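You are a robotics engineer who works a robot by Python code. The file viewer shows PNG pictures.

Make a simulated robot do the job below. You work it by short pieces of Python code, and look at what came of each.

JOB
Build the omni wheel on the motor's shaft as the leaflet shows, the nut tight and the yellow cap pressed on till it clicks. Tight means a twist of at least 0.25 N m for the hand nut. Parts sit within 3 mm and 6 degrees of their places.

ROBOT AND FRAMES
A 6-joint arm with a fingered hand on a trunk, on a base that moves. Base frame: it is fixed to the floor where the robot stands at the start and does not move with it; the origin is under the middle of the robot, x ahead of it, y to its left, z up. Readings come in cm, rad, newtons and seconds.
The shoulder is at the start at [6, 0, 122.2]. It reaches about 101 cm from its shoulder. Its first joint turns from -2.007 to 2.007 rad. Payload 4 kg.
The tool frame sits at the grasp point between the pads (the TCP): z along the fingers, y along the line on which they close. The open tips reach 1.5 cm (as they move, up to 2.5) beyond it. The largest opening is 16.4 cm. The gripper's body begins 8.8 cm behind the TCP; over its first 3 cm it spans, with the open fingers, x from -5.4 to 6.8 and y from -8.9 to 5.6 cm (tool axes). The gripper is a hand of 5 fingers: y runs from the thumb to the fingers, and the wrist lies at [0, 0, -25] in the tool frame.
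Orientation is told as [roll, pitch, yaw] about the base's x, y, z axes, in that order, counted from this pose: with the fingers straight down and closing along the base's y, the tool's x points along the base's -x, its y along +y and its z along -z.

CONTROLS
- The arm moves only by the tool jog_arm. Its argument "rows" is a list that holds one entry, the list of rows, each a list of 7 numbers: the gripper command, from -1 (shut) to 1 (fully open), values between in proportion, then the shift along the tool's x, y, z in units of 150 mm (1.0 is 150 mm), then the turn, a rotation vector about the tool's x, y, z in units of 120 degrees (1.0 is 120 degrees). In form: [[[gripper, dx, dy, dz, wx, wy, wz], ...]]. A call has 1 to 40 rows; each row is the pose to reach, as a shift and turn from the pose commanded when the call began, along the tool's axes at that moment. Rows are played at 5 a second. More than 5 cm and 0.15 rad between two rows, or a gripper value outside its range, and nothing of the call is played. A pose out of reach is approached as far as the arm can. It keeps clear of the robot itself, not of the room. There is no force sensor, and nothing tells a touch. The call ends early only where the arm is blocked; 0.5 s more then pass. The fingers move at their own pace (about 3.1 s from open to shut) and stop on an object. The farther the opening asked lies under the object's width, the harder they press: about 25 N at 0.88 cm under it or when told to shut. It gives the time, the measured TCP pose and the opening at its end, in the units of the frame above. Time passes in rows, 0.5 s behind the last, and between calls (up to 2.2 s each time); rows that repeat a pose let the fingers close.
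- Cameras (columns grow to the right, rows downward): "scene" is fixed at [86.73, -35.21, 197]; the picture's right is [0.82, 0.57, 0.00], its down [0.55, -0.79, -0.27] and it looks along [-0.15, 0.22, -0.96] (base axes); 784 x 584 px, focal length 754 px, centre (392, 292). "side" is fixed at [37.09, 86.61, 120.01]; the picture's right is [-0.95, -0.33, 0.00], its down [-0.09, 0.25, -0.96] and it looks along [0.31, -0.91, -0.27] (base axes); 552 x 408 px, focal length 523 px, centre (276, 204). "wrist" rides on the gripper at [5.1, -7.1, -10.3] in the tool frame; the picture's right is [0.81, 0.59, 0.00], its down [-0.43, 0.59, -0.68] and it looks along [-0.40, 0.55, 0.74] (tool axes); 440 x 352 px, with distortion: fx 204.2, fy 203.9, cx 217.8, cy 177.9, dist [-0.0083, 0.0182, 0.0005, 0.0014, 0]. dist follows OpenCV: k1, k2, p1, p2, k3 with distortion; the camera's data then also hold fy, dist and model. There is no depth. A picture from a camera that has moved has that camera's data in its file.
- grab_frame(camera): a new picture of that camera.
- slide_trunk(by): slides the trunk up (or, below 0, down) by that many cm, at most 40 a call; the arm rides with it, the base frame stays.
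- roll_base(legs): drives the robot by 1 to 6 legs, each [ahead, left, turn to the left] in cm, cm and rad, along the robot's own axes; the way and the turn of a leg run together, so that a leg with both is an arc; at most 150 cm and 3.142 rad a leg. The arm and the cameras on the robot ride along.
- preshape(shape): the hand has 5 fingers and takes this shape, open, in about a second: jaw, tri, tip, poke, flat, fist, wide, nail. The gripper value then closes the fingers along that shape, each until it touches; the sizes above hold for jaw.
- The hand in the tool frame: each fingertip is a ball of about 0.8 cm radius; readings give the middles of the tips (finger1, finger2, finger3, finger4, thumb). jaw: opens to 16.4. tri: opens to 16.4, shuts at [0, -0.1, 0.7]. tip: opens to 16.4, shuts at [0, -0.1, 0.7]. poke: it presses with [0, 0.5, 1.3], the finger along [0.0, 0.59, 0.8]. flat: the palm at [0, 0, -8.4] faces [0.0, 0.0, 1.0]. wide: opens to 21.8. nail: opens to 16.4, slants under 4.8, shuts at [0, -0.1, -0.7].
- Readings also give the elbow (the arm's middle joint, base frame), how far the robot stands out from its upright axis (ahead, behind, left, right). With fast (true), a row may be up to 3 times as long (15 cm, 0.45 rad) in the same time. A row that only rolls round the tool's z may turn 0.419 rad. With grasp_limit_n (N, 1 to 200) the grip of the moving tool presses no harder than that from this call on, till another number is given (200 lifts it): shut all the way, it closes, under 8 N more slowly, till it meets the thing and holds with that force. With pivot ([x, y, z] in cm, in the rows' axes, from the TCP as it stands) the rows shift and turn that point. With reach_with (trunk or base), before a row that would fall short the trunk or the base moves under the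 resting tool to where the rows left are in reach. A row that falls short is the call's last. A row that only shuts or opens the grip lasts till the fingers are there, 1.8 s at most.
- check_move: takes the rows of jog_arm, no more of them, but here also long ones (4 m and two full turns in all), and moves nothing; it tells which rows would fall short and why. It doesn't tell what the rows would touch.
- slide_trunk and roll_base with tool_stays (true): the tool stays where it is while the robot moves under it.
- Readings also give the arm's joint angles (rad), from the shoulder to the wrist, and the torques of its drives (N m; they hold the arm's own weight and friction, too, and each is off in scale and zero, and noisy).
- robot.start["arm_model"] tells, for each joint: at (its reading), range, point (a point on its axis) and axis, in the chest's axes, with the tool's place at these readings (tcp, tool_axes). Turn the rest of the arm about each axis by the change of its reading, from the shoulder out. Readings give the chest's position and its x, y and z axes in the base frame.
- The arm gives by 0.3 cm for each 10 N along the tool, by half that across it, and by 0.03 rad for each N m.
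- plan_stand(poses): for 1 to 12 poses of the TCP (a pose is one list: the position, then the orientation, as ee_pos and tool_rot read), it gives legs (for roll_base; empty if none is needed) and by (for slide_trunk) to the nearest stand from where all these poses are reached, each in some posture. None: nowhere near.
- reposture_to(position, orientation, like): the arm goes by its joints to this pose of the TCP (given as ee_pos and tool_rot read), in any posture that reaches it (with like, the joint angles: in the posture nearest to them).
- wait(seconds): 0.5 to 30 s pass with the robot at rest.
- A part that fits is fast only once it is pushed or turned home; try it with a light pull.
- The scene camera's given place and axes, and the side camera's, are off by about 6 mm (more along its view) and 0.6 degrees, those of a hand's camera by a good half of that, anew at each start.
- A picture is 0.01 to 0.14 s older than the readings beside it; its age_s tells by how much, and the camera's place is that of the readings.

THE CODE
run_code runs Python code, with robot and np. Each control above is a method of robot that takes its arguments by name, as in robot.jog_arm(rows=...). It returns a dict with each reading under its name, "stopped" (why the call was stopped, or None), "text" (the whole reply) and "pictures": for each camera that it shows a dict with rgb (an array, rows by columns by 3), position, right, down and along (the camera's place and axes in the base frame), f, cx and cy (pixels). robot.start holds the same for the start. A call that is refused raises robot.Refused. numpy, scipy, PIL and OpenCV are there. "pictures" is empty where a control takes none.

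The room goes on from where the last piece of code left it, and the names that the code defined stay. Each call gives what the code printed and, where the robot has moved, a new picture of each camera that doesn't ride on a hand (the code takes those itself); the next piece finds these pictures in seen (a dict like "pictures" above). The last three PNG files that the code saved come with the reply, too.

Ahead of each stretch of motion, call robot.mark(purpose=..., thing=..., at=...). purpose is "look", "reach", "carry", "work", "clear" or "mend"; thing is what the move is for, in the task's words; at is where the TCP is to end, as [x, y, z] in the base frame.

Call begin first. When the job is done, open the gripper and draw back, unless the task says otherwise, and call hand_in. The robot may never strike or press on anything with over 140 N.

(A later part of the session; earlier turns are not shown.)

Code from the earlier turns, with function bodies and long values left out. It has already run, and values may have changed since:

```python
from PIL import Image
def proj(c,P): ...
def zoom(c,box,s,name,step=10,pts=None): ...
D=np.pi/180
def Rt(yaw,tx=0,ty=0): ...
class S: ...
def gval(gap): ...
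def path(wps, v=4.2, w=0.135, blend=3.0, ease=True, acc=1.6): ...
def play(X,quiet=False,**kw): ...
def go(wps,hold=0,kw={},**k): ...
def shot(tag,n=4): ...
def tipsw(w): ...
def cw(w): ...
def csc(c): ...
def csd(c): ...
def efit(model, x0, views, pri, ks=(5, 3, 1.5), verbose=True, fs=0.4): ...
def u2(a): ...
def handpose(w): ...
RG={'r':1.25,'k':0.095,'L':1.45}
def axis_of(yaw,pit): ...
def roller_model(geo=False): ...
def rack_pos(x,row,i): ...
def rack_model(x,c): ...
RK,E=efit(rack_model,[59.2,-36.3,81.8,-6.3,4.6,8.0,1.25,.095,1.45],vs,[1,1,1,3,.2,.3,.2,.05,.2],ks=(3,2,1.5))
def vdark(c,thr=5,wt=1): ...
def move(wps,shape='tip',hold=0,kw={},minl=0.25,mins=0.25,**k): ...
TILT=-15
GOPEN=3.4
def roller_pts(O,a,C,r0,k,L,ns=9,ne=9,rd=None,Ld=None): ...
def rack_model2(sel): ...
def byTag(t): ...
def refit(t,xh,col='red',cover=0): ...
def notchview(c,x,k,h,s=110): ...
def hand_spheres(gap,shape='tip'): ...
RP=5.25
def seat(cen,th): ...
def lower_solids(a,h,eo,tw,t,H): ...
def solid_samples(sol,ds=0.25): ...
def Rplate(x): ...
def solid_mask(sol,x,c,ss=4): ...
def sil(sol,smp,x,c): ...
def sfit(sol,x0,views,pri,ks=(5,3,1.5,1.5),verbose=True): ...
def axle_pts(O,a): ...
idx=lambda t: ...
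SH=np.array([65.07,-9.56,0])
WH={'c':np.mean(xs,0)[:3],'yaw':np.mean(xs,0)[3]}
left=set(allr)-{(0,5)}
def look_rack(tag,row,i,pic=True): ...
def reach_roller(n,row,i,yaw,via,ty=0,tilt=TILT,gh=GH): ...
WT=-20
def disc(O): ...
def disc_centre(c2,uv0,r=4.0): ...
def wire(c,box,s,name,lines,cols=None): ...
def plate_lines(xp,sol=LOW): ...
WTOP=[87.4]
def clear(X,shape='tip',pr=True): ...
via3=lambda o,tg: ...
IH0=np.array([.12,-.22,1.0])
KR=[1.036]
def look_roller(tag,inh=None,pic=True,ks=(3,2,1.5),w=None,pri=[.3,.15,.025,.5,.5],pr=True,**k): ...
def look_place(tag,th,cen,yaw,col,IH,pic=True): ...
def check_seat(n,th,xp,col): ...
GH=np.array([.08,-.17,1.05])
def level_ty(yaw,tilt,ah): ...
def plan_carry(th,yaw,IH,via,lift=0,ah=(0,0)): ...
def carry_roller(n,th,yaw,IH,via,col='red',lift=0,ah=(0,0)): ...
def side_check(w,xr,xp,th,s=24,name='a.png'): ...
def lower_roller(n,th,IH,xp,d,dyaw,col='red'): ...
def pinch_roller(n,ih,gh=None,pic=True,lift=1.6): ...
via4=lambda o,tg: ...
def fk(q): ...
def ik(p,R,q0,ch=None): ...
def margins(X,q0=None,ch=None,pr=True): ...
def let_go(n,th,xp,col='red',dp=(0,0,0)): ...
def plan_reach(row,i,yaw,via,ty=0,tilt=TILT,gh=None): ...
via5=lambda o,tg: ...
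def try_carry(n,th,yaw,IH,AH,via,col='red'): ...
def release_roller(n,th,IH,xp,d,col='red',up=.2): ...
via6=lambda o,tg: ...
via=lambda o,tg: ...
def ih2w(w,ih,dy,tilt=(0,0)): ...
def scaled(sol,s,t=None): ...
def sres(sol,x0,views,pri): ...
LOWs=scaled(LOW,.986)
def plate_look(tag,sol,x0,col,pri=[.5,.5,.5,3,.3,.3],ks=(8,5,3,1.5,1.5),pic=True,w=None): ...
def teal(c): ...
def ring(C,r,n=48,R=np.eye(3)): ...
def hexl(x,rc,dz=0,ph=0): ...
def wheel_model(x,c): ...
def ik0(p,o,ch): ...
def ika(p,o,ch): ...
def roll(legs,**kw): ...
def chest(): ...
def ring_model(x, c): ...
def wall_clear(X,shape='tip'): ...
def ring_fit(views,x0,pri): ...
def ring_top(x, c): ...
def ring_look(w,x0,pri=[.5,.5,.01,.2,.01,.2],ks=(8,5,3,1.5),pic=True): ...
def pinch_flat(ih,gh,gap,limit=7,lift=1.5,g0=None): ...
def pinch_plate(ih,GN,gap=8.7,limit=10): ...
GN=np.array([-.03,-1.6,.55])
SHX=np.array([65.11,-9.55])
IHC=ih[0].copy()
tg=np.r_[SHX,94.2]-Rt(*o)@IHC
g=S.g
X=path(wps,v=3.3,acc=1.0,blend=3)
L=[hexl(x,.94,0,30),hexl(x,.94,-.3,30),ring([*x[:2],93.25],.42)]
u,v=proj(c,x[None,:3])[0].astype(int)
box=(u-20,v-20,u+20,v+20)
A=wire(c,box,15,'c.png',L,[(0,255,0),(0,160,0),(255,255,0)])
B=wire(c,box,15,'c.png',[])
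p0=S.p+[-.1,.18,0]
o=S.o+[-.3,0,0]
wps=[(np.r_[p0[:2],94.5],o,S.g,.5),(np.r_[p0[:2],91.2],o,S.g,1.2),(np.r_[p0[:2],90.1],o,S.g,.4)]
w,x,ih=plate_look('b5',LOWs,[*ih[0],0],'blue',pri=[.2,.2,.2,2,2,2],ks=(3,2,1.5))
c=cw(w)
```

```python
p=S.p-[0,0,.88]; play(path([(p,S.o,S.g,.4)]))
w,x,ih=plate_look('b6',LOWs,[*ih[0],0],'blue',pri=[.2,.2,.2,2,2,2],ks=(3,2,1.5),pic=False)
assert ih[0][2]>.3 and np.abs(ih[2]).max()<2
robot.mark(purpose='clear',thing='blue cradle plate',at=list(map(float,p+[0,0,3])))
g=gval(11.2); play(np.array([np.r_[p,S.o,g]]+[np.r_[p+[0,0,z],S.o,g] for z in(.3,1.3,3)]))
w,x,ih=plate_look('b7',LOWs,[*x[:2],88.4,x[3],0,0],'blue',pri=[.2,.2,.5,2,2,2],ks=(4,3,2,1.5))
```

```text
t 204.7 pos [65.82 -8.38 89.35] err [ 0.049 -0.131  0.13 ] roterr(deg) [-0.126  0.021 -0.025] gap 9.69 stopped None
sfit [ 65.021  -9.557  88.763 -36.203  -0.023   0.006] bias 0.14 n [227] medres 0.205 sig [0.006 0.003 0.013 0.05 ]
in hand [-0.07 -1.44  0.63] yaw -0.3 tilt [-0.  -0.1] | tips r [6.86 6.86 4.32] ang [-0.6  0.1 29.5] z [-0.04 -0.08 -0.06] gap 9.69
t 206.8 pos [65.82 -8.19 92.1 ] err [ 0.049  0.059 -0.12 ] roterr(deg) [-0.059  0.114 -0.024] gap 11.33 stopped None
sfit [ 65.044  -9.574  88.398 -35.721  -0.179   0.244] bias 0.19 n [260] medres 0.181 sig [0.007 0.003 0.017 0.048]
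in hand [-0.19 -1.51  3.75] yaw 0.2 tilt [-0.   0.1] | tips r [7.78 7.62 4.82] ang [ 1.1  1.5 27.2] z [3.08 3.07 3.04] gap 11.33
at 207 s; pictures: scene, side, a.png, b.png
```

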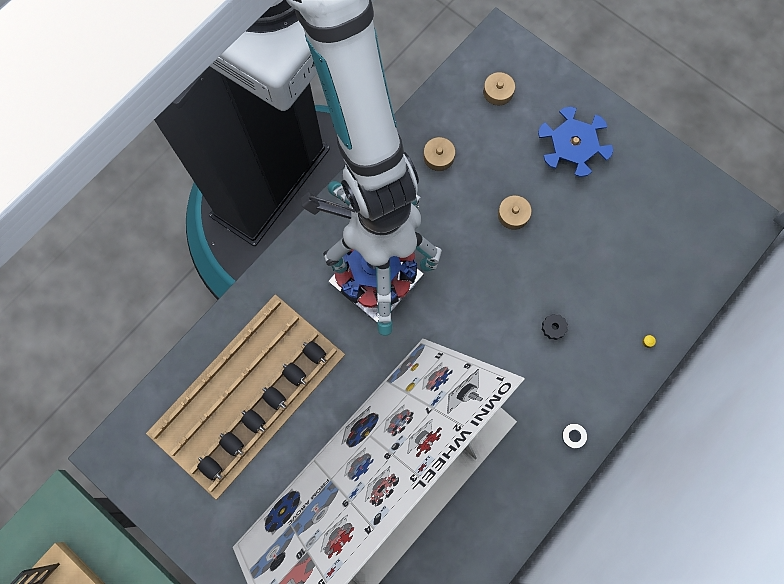

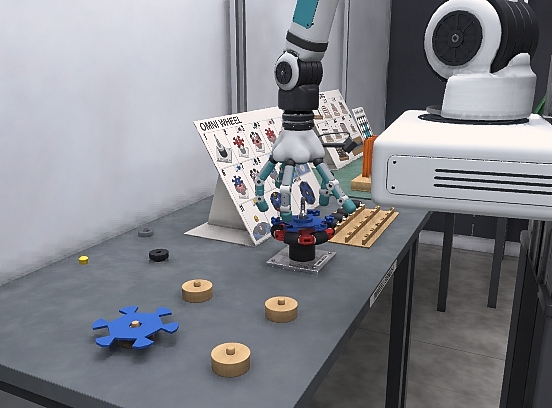

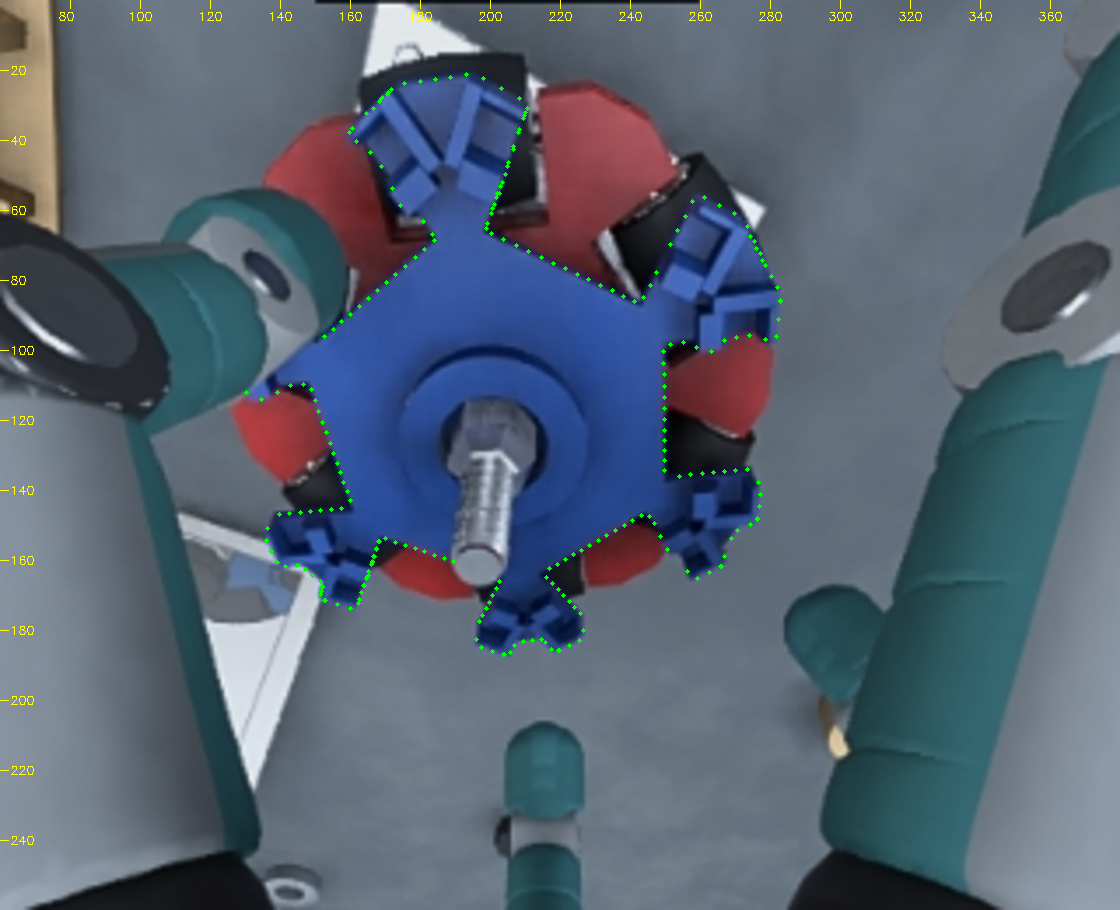

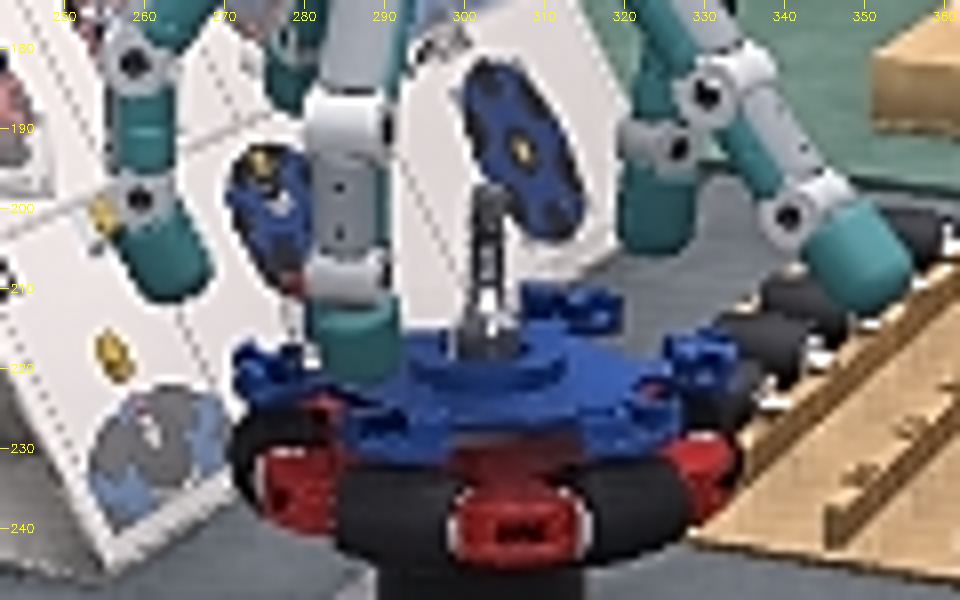

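```python
WH['c']=np.array([65.05,-9.55,88.17]); WH['yaw']=24.2; WTOP[0]=89.0
for i,yw in((5,RK[3]),(3,RK[3]),(0,RK[3]),(0,RK[3]-180)):
    for ty in(0,-4,-6,-8,4,6,8):
        o=np.array([yw,-15,ty]); tg=rack_pos(RK,1,i)-Rt(*o)@GH; Xx=np.array([np.r_[tg,o,gval(3.4)]]*8)
        Sx=hand_spheres(3.4); P=tg+Sx[:,:3]@Rt(*o).T
        dl,ds,dt=clear(Xx,pr=False); rr=np.linalg.norm(P[:,:2]-SHX,axis=1); dw=(np.hypot(np.maximum(rr-6.6,0),P[:,2]-np.clip(P[:,2],84.8,89.9))-Sx[:,3]).min()
        print(i,round(yw),ty,'leaflet %.2f wheel %.2f'%(dl,dw),'spare z',P[[27,36],2].round(1),'f2,f3 z',P[[9,18],2].round(2))
```

```text
5 -6 0 leaflet -0.89 wheel 27.69 spare z [82.7 82.7] f2,f3 z [82.63 82.63]
5 -6 -4 leaflet -0.37 wheel 27.66 spare z [82.  83.5] f2,f3 z [82.52 82.74]
5 -6 -6 leaflet -0.10 wheel 27.64 spare z [81.6 83.9] f2,f3 z [82.47 82.8 ]
5 -6 -8 leaflet 0.19 wheel 27.61 spare z [81.2 84.2] f2,f3 z [82.42 82.86]
5 -6 4 leaflet -0.76 wheel 27.73 spare z [83.5 82. ] f2,f3 z [82.73 82.51]
5 -6 6 leaflet -0.99 wheel 27.74 spare z [83.9 81.6] f2,f3 z [82.78 82.45]
5 -6 8 leaflet -0.79 wheel 27.76 spare z [84.2 81.2] f2,f3 z [82.84 82.39]
3 -6 0 leaflet -0.67 wheel 18.53 spare z [82.7 82.7] f2,f3 z [82.63 82.63]
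3 -6 -4 leaflet -0.15 wheel 18.50 spare z [82.  83.5] f2,f3 z [82.52 82.74]
3 -6 -6 leaflet 0.12 wheel 18.49 spare z [81.6 83.9] f2,f3 z [82.47 82.8 ]
3 -6 -8 leaflet 0.41 wheel 18.47 spare z [81.2 84.2] f2,f3 z [82.42 82.86]
3 -6 4 leaflet -0.86 wheel 18.56 spare z [83.5 82. ] f2,f3 z [82.73 82.51]
3 -6 6 leaflet -0.77 wheel 18.57 spare z [83.9 81.6] f2,f3 z [82.78 82.45]
3 -6 8 leaflet -0.99 wheel 18.59 spare z [84.2 81.2] f2,f3 z [82.84 82.39]
0 -6 0 leaflet -0.34 wheel 4.86 spare z [82.7 82.7] f2,f3 z [82.63 82.63]
0 -6 -4 leaflet 0.18 wheel 4.87 spare z [82.  83.5] f2,f3 z [82.52 82.74]
0 -6 -6 leaflet 0.45 wheel 4.87 spare z [81.6 83.9] f2,f3 z [82.47 82.8 ]
0 -6 -8 leaflet 0.74 wheel 4.87 spare z [81.2 84.2] f2,f3 z [82.42 82.86]
0 -6 4 leaflet -0.81 wheel 4.86 spare z [83.5 82. ] f2,f3 z [82.73 82.51]
0 -6 6 leaflet -0.97 wheel 4.86 spare z [83.9 81.6] f2,f3 z [82.78 82.45]
0 -6 8 leaflet -0.76 wheel 4.86 spare z [84.2 81.2] f2,f3 z [82.84 82.39]
0 -186 0 leaflet -0.02 wheel 0.28 spare z [82.7 82.7] f2,f3 z [82.63 82.63]
0 -186 -4 leaflet -0.49 wheel 0.65 spare z [82.  83.5] f2,f3 z [82.52 82.74]
0 -186 -6 leaflet -0.72 wheel 0.90 spare z [81.6 83.9] f2,f3 z [82.47 82.8 ]
0 -186 -8 leaflet -0.93 wheel 1.19 spare z [81.2 84.2] f2,f3 z [82.42 82.86]
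0 -186 4 leaflet 0.51 wheel 0.13 spare z [83.5 82. ] f2,f3 z [82.73 82.51]
0 -186 6 leaflet 0.78 wheel 0.15 spare z [83.9 81.6] f2,f3 z [82.78 82.45]
0 -186 8 leaflet 1.07 wheel 0.21 spare z [84.2 81.2] f2,f3 z [82.84 82.39]
at 207 s; pictures: none, as the robot has not moved
```

```python
robot.mark(purpose='reach',thing='roller 7',at=[64.3,-25.,82.9])
move([(S.p+[0,0,4.6],S.o+[-8,0,0],gval(7.5))])
r=roll([[-18,-36,0]]); print(r['robot x, y, heading'],r['chest position'],r['joint angles'])
ch=chest()
for t in(-5.8,54.2,114.2,174.2,-125.8,-65.8):
    print(t,[(round(float(m),2),k) for q,m,k in(ika(np.r_[SHX,z]+(RP+dr)*u2(t),(t+90,tl,0),ch) for z,dr,tl in((90,0,-20),(93,1,-20),(97,1.5,-15)))])
```

```text
rows 6 clear: leaflet 8.7 shaft 2.9 table 10.8 wheel 1.8 (row 0; inner rows 9.0)
t 208.5 pos [65.69 -8.26 96.87] err [-0.081 -0.011  0.05 ] roterr(deg) [-0.33   0.236  0.412] gap 7.7 stopped None
pred [ 47.829 -44.701  96.92 ] meas [ 47.56 -44.98  96.83] 0.1263679641315894 0.17188403150009243
t 211.6 pos [ 47.56 -44.98  96.83] err [-0.135 -0.14   0.01 ] roterr(deg) [-0.047  0.283 -0.023] gap 7.58 stopped None
[11.92, -28.51, 0.005] [11.73, -28.53, 122.22] [0.501, 0.227, 0.0, 2.424, -0.005, 0.492, -1.3]
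-5.8 [(0.16, 'j7'), (0.17, 'j7'), (0.19, 'j7')]
54.2 [(0.21, 'j7'), (0.22, 'j7'), (0.25, 'j7')]
114.2 [(0.63, 'sing'), (0.63, 'j6'), (0.62, 'j6')]
174.2 [(0.12, 'sing'), (0.14, 'sing'), (0.25, 'sing')]
-125.8 [(0.16, 'sing'), (0.19, 'sing'), (0.29, 'sing')]
-65.8 [(0.65, 'j6'), (0.59, 'j6'), (0.58, 'j6')]
at 212 s; pictures: scene, side
```

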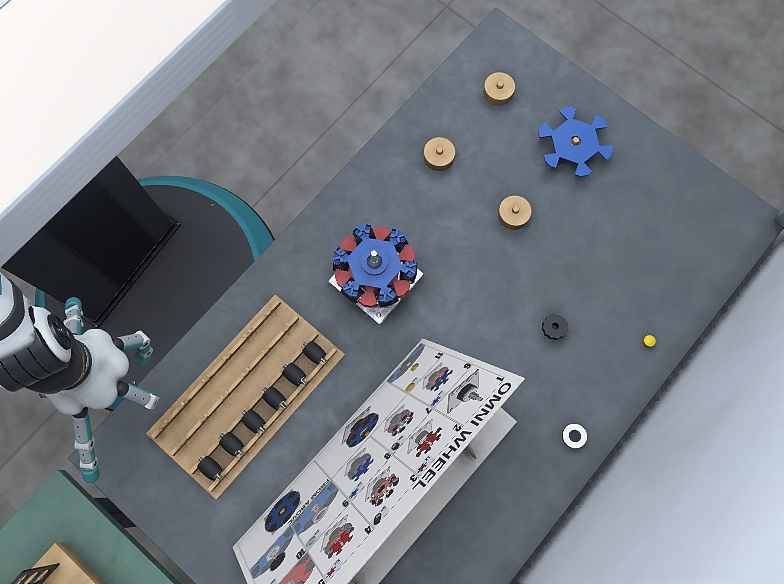

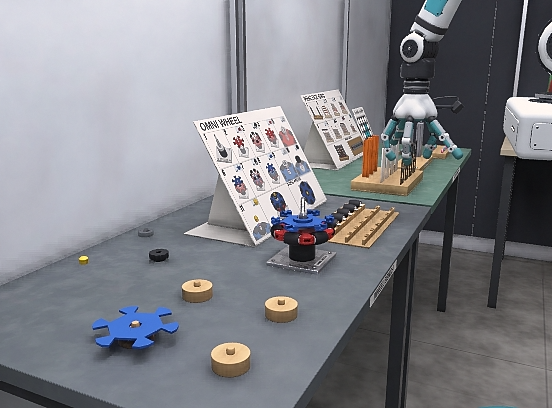

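```python
def plan_reach(row,i,yaw,via,ty=0,tilt=TILT,gh=None):
    gh=GH if gh is None else gh
    O=rack_pos(RK,row,i); o=np.array([yaw,tilt,ty]); R=Rt(*o); tg=O-R@gh; g=gval(GOPEN)
    wps=[(p,oo,g) for p,oo in via(o,tg)]+[(tg-R[:,2]*6.5,o,g),(tg-R[:,2]*2.8,o,g,2),(tg,o,g,1)]
    X=path(wps,blend=2.5); print(tg); cl=clear(X); Q,m,e=margins(X); print('min j6 %.2f'%Q[:,5].min()); return cl[0]>.1 and cl[1]>.5 and m>0.005 and e<.05
via7=lambda o,tg:[(np.array([60,-29,95.]),(-160,-12,3))]
GH7=np.array([.12,-.17,1.05])
if plan_reach(1,0,RK[3]-180,via7,ty=4,gh=GH7): w,ih=reach_roller(7,1,0,RK[3]-180,via7,ty=4,gh=GH7)
zoom(csc(w['scene']),(280,230,440,390),6,'b.png',20);
```

```text
[ 64.163 -25.036  82.852]
rows 24 clear: leaflet 0.5 shaft 4.7 table 0.4 wheel 0.5 (row 19; inner rows 0.5)
joint margins [1.46 0.55 9.   0.14 2.22 0.88 0.52] max step [0.05 0.08 0.   0.08 0.1  0.04 0.27] ik err 0.00 end [-0.21  0.82  0.    1.95 -0.64  0.46  2.48]
min j6 0.31
rows 22 clear: leaflet 2.1 shaft 4.6 table 3.1 wheel 0.4 (row 20; inner rows 6.5)
t 217.1 pos [ 64.24 -24.5   85.31] err [ 0.191 -0.204 -0.24 ] roterr(deg) [-0.232  0.334 -0.077] gap 3.42 stopped None
rack fit [ 64.407 -25.206  81.675] roller [-0.029 -0.045  0.004] n 31 in hand [-0.069 -0.275  3.673]
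at 217 s; pictures: scene, side, a.png, b.png
```

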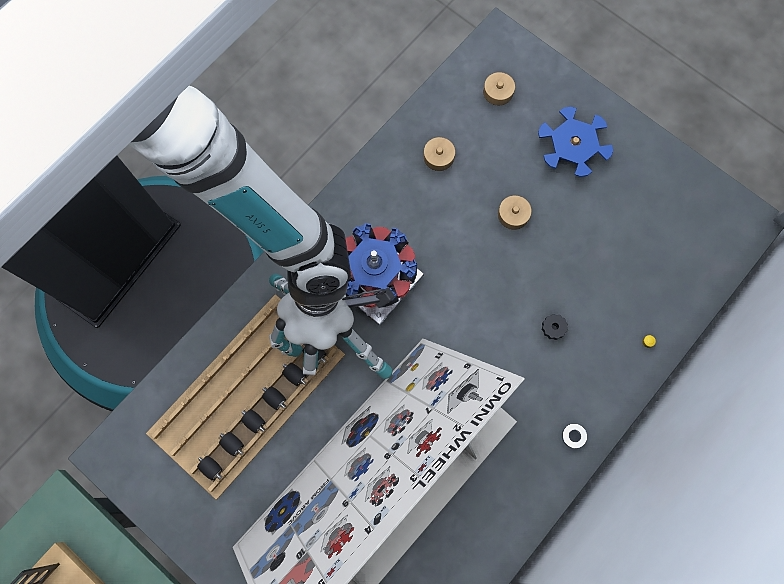

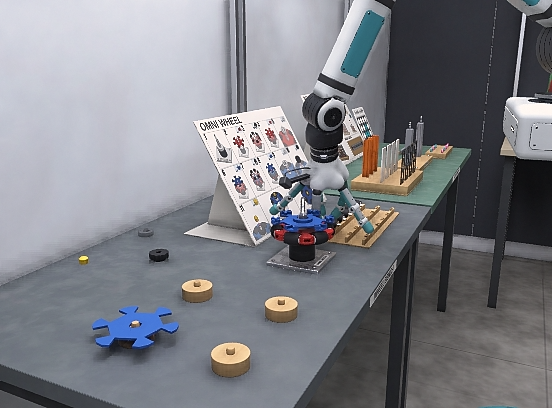

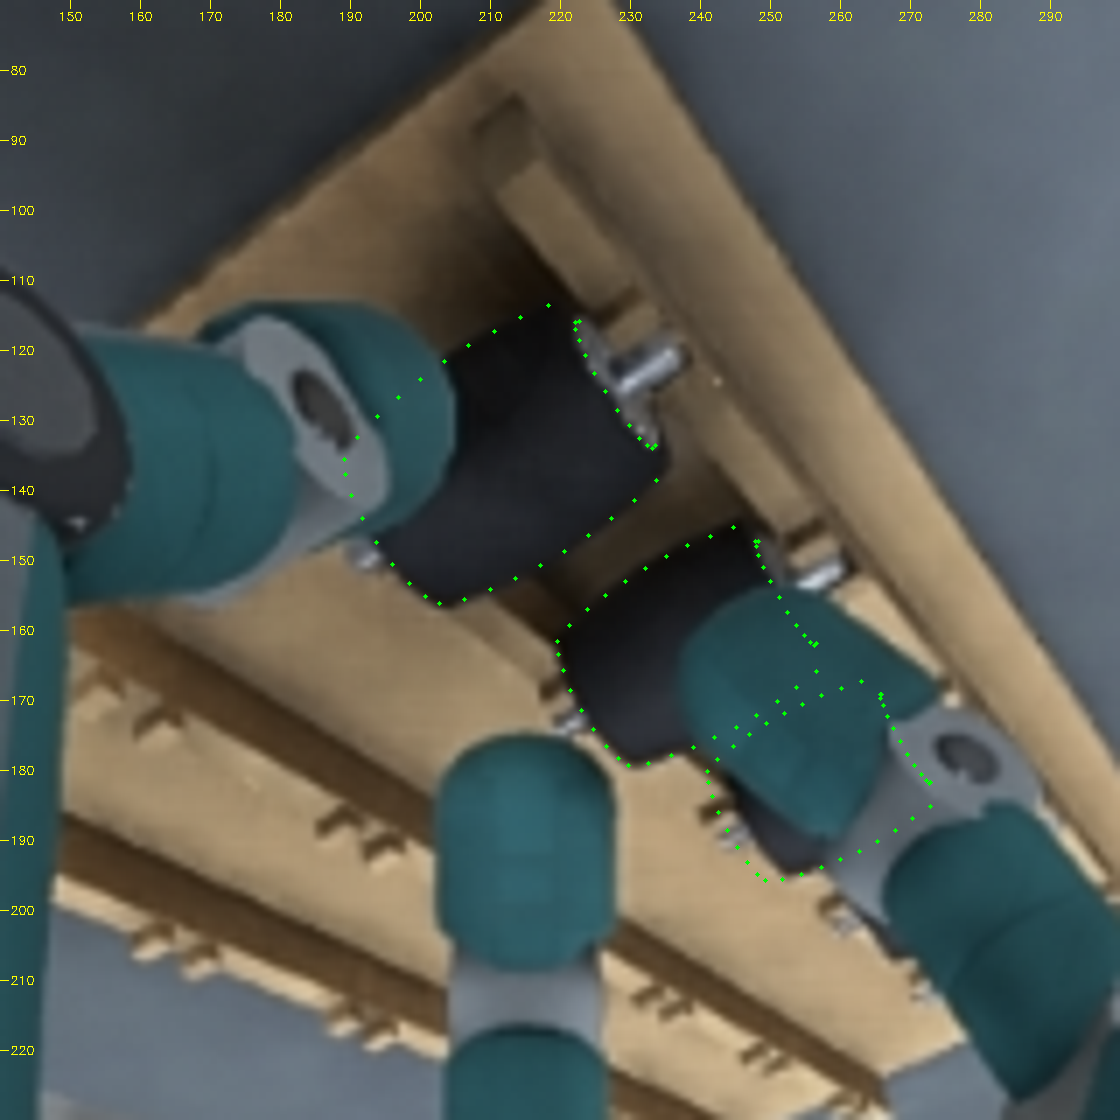

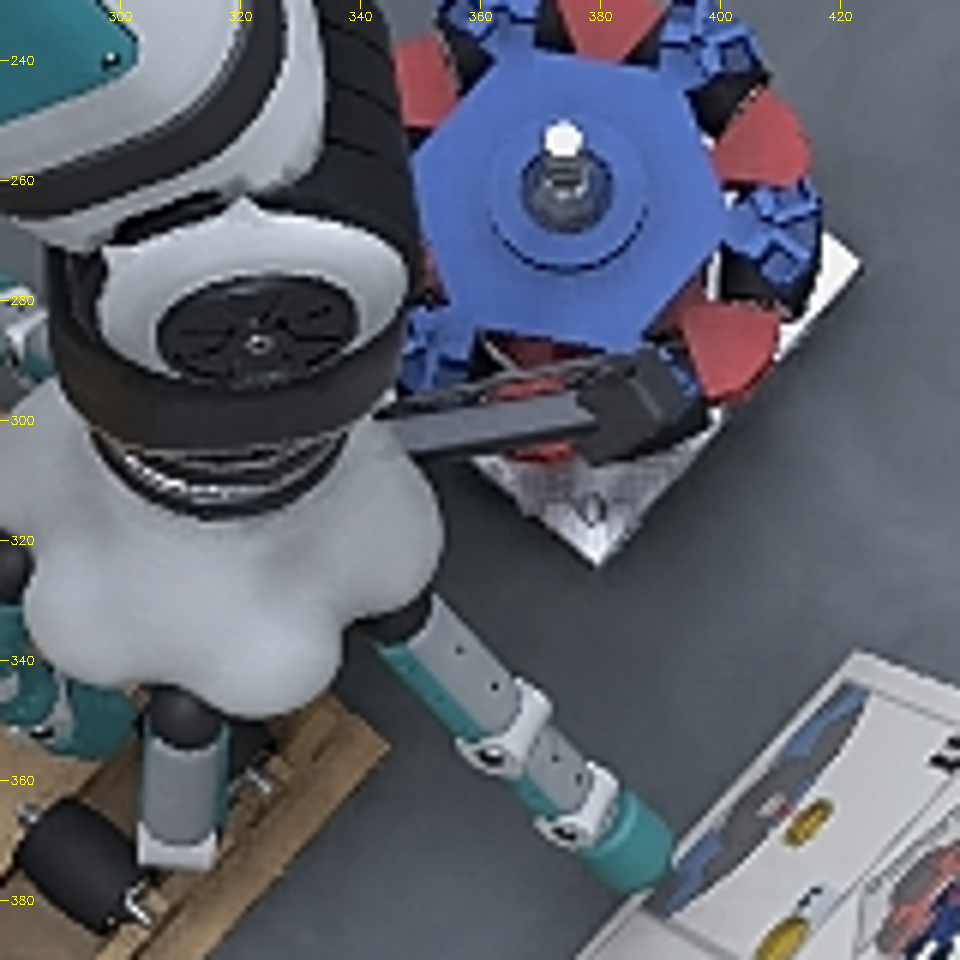

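```python
def pinch_roller(n,ih,gh=None,pic=True,lift=1.6,a0=(0,0)):
    gh=GH if gh is None else gh
    R=Rt(*S.o); d=ih-gh; assert np.abs(d[:2]).max()<0.7 and 2<d[2]<3.6
    X=path([(S.p+R@(d*[1,1,.35]),S.o,S.g,1.2),(S.p+R@d,S.o,S.g,1.0)],blend=.5)
    X=np.vstack([X,X[-1],np.r_[X[-1,:6],gval(1.4)],np.r_[X[-1,:6],gval(1.4)]])
    if lift: X=np.vstack([X]+[X[-1]+np.r_[0,0,z,0,0,0,0] for z in(.25,.8,lift)])
    play(X,grasp_limit_n=7); print(S.r['fingertips'])
    return look_roller('r%dc'%n,ks=(5,3,2,1.5),pic=pic,pri=[.3,.15,.025,3,5])
AHP=[0,0]
def look_roller(tag,inh=None,pic=True,ks=(3,2,1.5),w=None,pri=[.3,.15,.025,.7,.7],pr=True,**k):
    w=w or shot(tag); c=cw(w); p,R=handpose(w); inh=IH0 if inh is None else np.array([inh[0],inh[1],IH0[2]])
    def ax(x): 
        a=R@np.array([-1,x[3]*D,x[4]*D]); return a/np.linalg.norm(a)
    m=lambda x,c: roller_pts(p+R@x[:3],ax(x),c['position'],RG['r'],RG['k'],RG['L'])
    x,E=efit(m,[*inh,*AHP],[vdark(c)],pri,ks=ks,verbose=False); a=ax(x)
    if pr: print('roller in hand',x,'n',int(E[0][2].sum()),'gap',S.r['finger_gap'])
    if pic: zoom(c,(140,70,300,230),7,'a.png',pts=proj(c,m(x,c)[0]))
    O=c['position']+(p+R@x[:3]-c['position'])*KR[0]
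    return w,np.r_[O,np.arctan2(a[1],a[0])/D,np.arcsin(a[2])/D],x[:3],x[3:]
def rack_ah():
    a=Rt(*S.o).T@u2(RK[3]); a=a/-a[0]; return [a[1]/D,a[2]/D]
AHP=rack_ah(); print(AHP)
w,xr,ih,ah=pinch_roller(7,ih,GH7); left.discard((1,0))
zoom(csc(w['scene']),(280,230,440,390),6,'b.png',20);
```

```text
[np.float64(1.842299115326011e-15), np.float64(-4.006511199168144)]
t 219.9 pos [ 64.15 -25.08  84.42] err [ 0.171 -0.209 -0.163] roterr(deg) [-0.181  0.272 -0.131] gap 2.17 stopped None
[[9.82, -3.22, 0.07], [1.09, 1.55, 0.74], [-1.0, 1.47, 0.63], [-9.8, -3.21, 0.08], [-0.04, -2.04, 0.68]]
roller in hand [ 0.428 -0.279  1.001  1.487 -2.611] n 26 gap 2.17
at 220 s; pictures: scene, side, a.png, b.png
```

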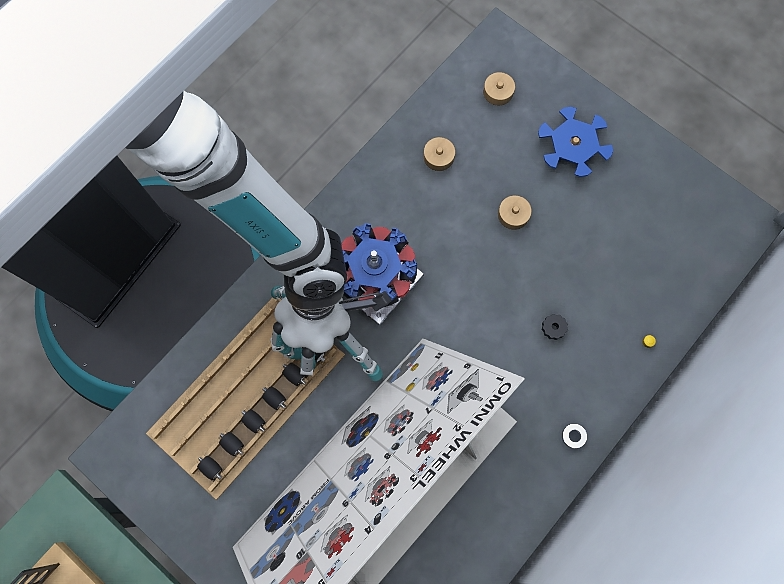

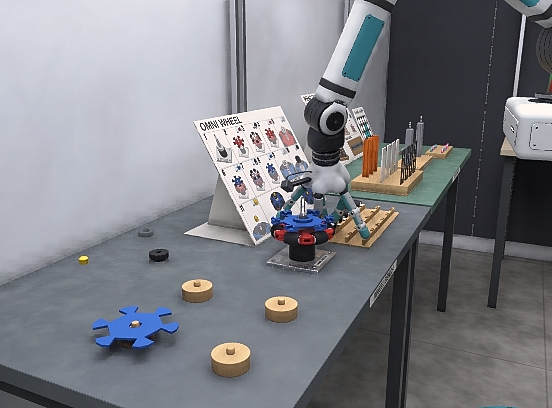

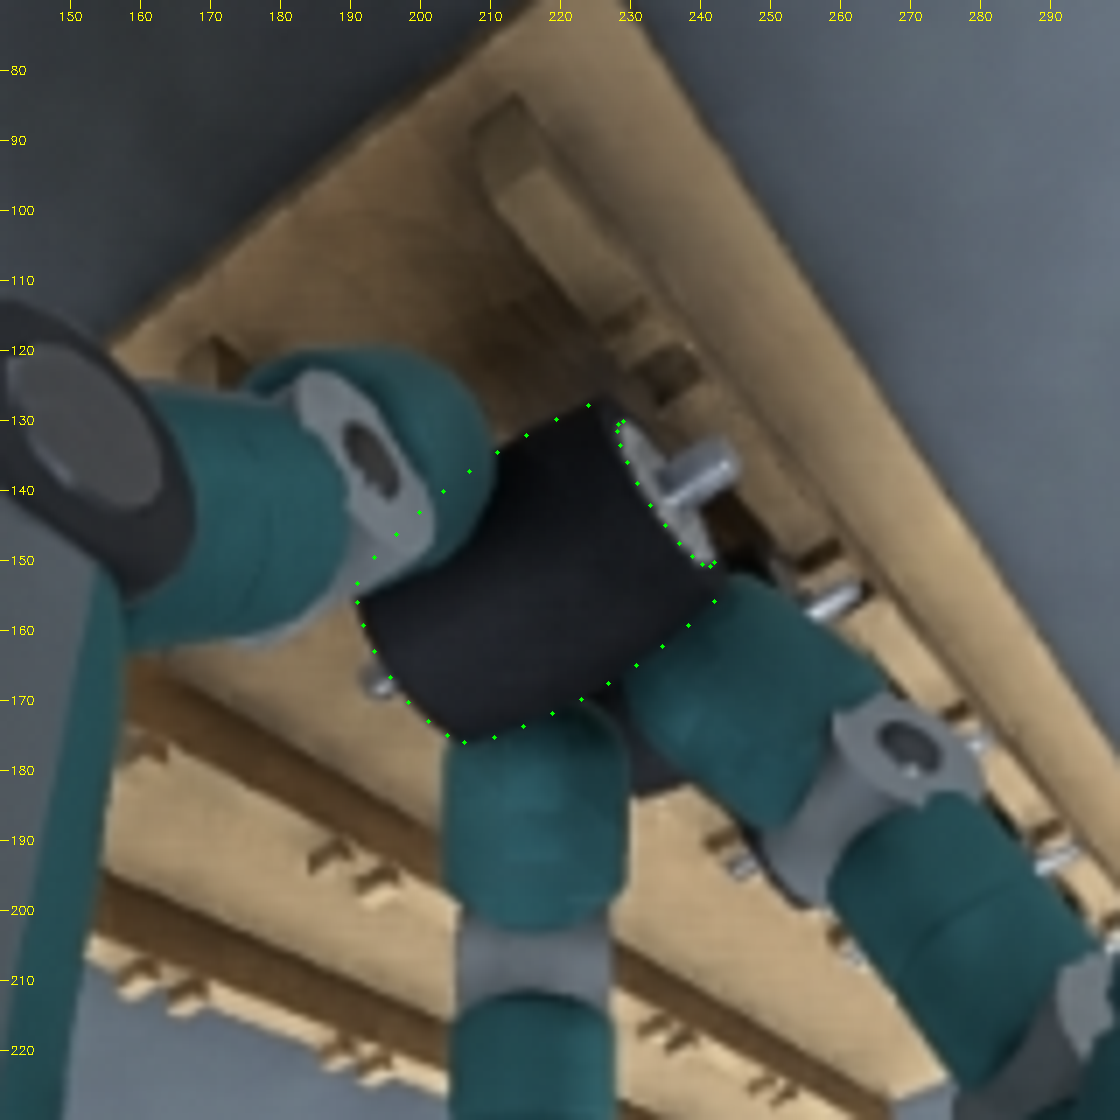

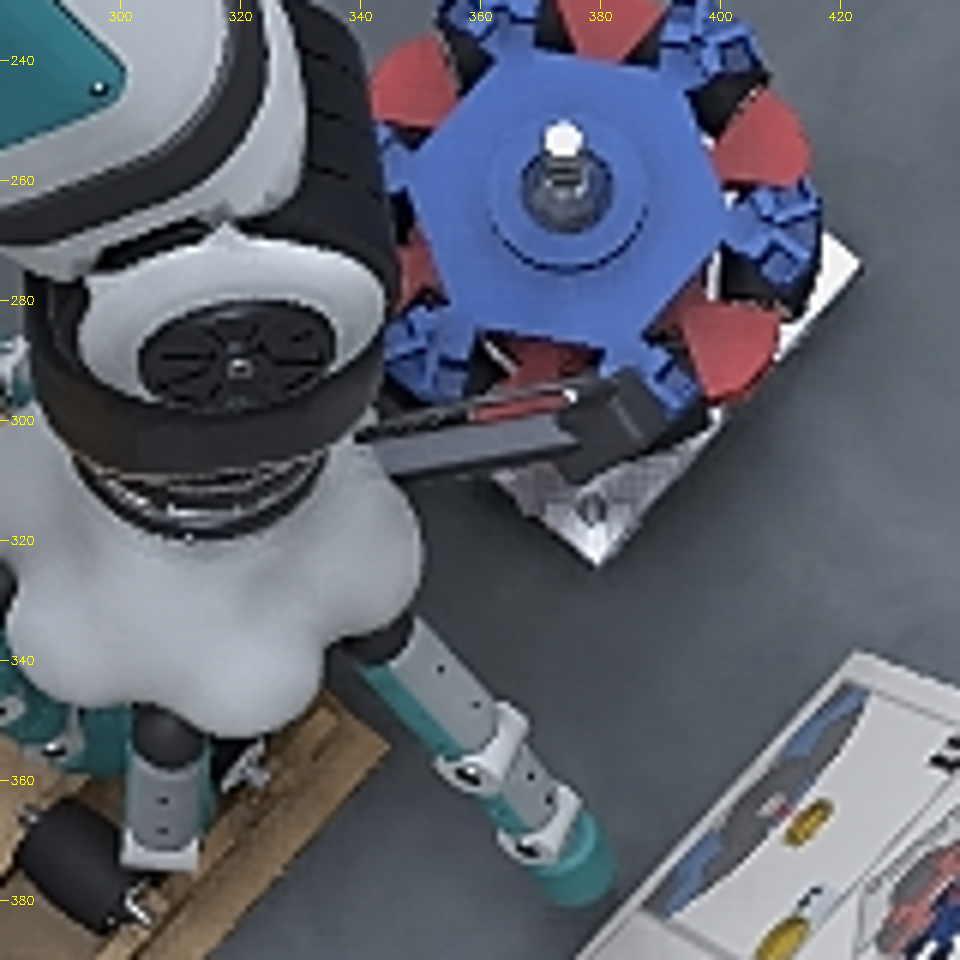

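```python
import inspect
w=shot('ctx2')
Image.fromarray(w['scene']['rgb'] if isinstance(w['scene'],dict) else w['scene']).save('s.png')
print(w.keys())
zoom(cw(w),(0,0,440,352),2.5,'a.png')
zoom(csd(w['side']),(0,0,552,408),2,'b.png')
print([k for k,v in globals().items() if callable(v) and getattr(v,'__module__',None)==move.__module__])
```

```text
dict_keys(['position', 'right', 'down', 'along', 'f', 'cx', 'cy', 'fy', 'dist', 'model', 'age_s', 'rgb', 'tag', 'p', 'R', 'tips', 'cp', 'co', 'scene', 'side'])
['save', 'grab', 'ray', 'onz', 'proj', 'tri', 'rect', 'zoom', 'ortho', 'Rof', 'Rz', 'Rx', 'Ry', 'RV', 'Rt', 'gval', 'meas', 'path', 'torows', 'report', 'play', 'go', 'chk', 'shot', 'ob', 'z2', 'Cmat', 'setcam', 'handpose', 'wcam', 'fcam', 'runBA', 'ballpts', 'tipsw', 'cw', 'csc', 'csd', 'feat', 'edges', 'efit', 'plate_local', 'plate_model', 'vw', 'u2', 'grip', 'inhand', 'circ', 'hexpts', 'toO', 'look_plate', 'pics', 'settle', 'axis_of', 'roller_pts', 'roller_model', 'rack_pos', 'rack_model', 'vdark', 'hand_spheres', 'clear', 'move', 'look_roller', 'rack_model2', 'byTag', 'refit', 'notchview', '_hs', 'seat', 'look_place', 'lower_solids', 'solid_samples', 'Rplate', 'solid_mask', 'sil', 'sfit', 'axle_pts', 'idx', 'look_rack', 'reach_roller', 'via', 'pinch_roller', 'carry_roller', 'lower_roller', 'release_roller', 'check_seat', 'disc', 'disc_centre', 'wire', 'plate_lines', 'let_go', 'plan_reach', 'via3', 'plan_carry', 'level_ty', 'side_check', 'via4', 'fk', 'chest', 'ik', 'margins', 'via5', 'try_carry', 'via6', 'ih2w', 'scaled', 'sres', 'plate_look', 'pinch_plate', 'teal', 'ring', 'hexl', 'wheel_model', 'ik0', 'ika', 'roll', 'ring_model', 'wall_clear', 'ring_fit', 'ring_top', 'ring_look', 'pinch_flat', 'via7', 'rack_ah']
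at 220 s; pictures: s.png, a.png, b.png
```

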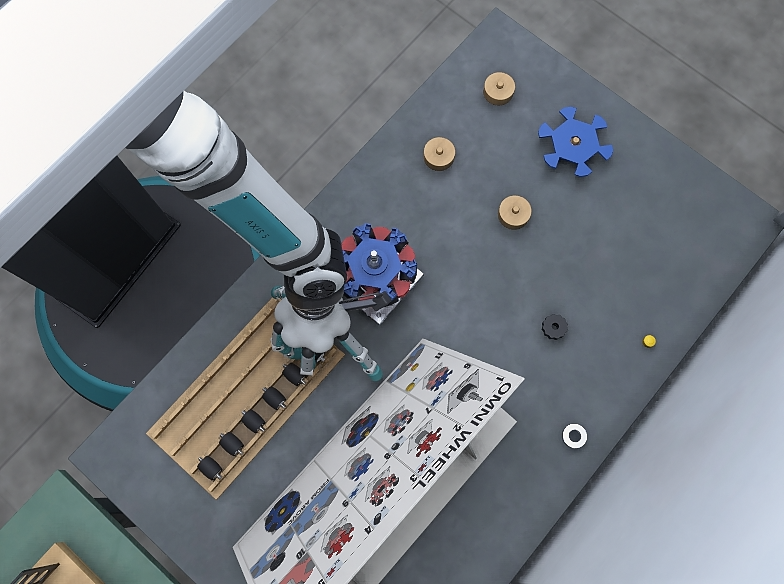

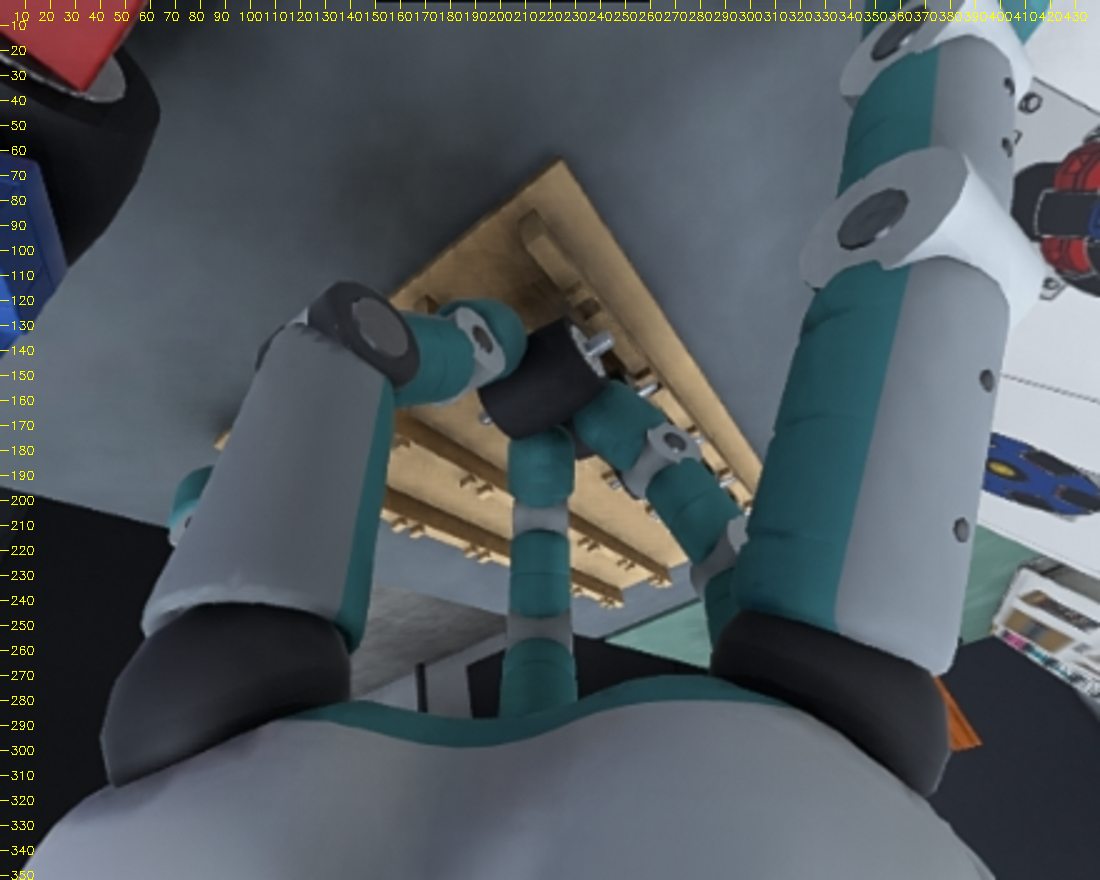

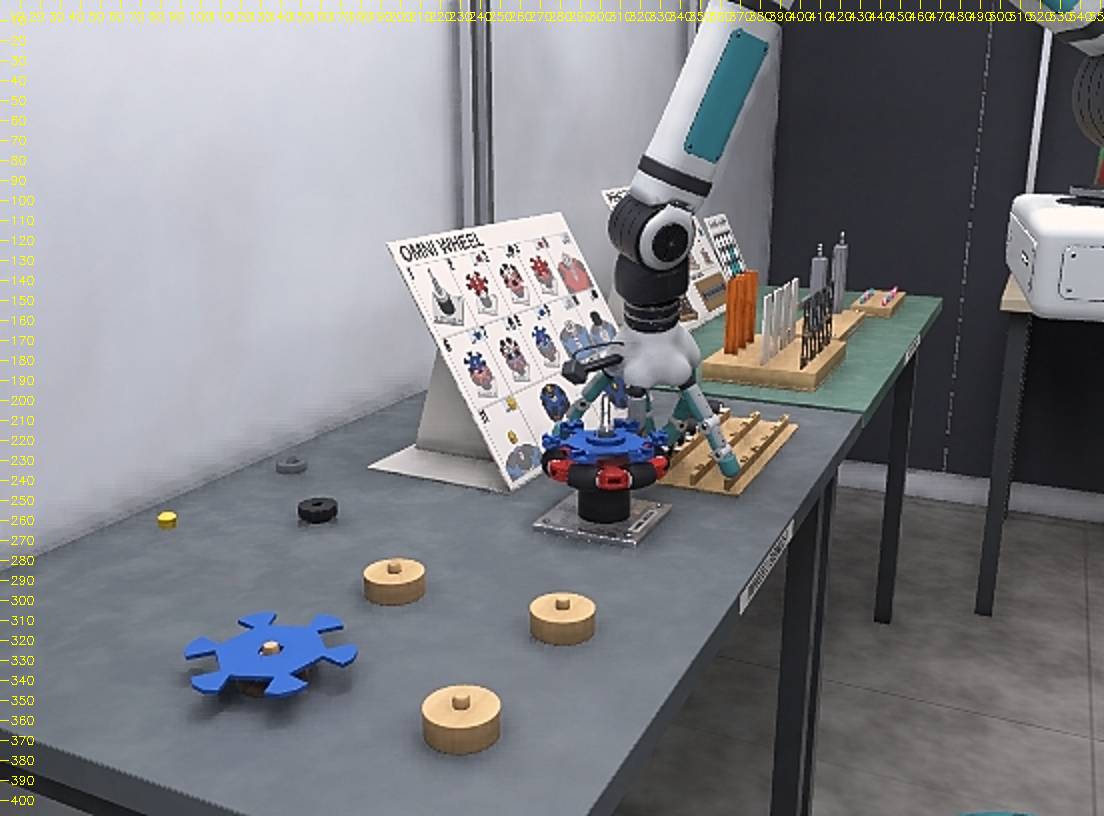

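```python
IH=ih.copy(); AH=tuple(ah); AHP=list(ah); print(WT,KR)
viaA=lambda o,tg:[(np.array([64.0,-25.4,93.5]),(-187,-14,3)),(np.array([65.5,-14.5,97.6]),(-203,-11,0)),(tg+[0,0,7.6],o)]
wps,tg=plan_carry(54.2,-215.8,IH,viaA,0,AH); print(tg,wps[-1]); X=path(wps,v=3.8,acc=1.3,blend=2.2); clear(X,'hold'); Q,m,e=margins(X); print(X.round(1))
```

```text
-20 [1.034]
[67.781 -4.942 89.692] (array([67.781, -4.942, 91.392]), array([-217.381,  -20.   ,    3.15 ]), np.float64(-0.8292682926829268), 1.5)
rows 13 clear: leaflet 2.1 shaft 2.1 table 2.7 wheel -0.0 (row 12; inner rows 4.8)
joint margins [1.44 0.87 9.   0.54 2.28 0.24 0.15] max step [0.07 0.09 0.   0.14 0.09 0.12 0.15] ik err 0.00 end [-0.52  0.93  0.    1.41 -0.2   1.12  2.85]
[[  64.   -24.9   85.7 -186.4  -14.9    3.9   -0.8]
 [  64.   -25.1   88.1 -186.6  -14.6    3.6   -0.8]
 [  64.   -25.3   91.7 -186.9  -14.2    3.2   -0.8]
 [  64.3  -23.1   94.4 -190.3  -13.4    2.4   -0.8]
 [  64.8  -19.7   95.7 -195.4  -12.4    1.4   -0.8]
 [  65.3  -16.2   96.9 -200.5  -11.5    0.5   -0.8]
 [  65.9  -12.6   97.5 -205.8  -12.8    0.6   -0.8]
 [  66.8   -9.    97.4 -211.3  -16.2    1.8   -0.8]
 [  67.6   -5.9   97.1 -216.   -19.1    2.9   -0.8]
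 [  67.8   -4.9   95.3 -217.4  -20.     3.1   -0.8]
 [  67.8   -4.9   93.8 -217.4  -20.     3.1   -0.8]
 [  67.8   -4.9   92.3 -217.4  -20.     3.1   -0.8]
 [  67.8   -4.9   91.4 -217.4  -20.     3.1   -0.8]]
at 220 s; pictures: none, as the robot has not moved
```

```python
x=X[-1]; Sx=hand_spheres((x[6]+1)*8.2,'hold'); P=x[:3]+Sx[:,:3]@Rt(*x[3:6]).T; rr=np.linalg.norm(P[:,:2]-SH[:2],axis=1)
dw=np.hypot(np.maximum(rr-6.6,0),P[:,2]-np.clip(P[:,2],84.8,WTOP[0]))-Sx[:,3]
for i in np.argsort(dw)[:6]: print(Sx[i],P[i],rr[i].round(2),dw[i].round(2))
T=tipsw(w); p,R=handpose(w); Tl=(T-p)@R; print(Tl); Pw=tg+Tl@Rt(*x[3:6]).T; print(Pw,np.linalg.norm(Pw[:,:2]-SH[:2],axis=1))
```

```text
[ 0.   -1.8   0.85  1.  ] [68.669 -3.857 89.979] 6.74 -0.01
[ 0.    -2.13   0.339  1.   ] [68.941 -3.455 90.346] 7.23 0.49
[-1.058  1.456  0.85   1.   ] [65.96  -5.663 91.038] 4.0 1.04
[ 0.    -2.46  -0.173  1.   ] [69.213 -3.053 90.713] 7.71 1.04
[1.058 1.456 0.85  1.   ] [67.663 -6.914 91.147] 3.7 1.15
[-1.252  1.723  0.339  1.   ] [65.735 -5.592 91.599] 4.02 1.6
[[ 9.82 -3.22  0.07]
 [ 1.09  1.55  0.74]
 [-1.    1.47  0.63]
 [-9.8  -3.21  0.08]
 [-0.04 -2.04  0.68]]
[[77.51  -8.366 89.032]
 [67.653 -6.97  89.584]
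 [66.035 -5.641 89.552]
 [61.712  3.225 88.013]
 [68.802 -3.603 88.354]] [12.497  3.658  4.036 13.218  7.03 ]
at 220 s; pictures: none, as the robot has not moved
```

```python
w,xr,xp,d,dyaw=carry_roller(7,54.2,-215.8,IH,viaA,'blue',ah=AH)
```

```text
rows 13 clear: leaflet 2.1 shaft 2.1 table 2.7 wheel -0.0 (row 12; inner rows 4.8)
t 223.0 pos [67.73 -5.32 91.31] err [-0.051 -0.378 -0.082] roterr(deg) [-0.401  0.271 -0.139] gap 2.3 stopped None
roller in hand [ 0.454 -0.303  1.001  2.238 -2.745] n 21 gap 2.3
sfit [64.938 -9.713 88.339 24.446 -0.059  0.27 ] bias 0.25 n [151] medres 0.26 sig [0.028 0.029 0.029 0.154]
to seat: radial 0.35 tang 0.09 z -1.44  dyaw -0.3 pitch 0.3
at 223 s; pictures: scene, side, a.png, b.png
```

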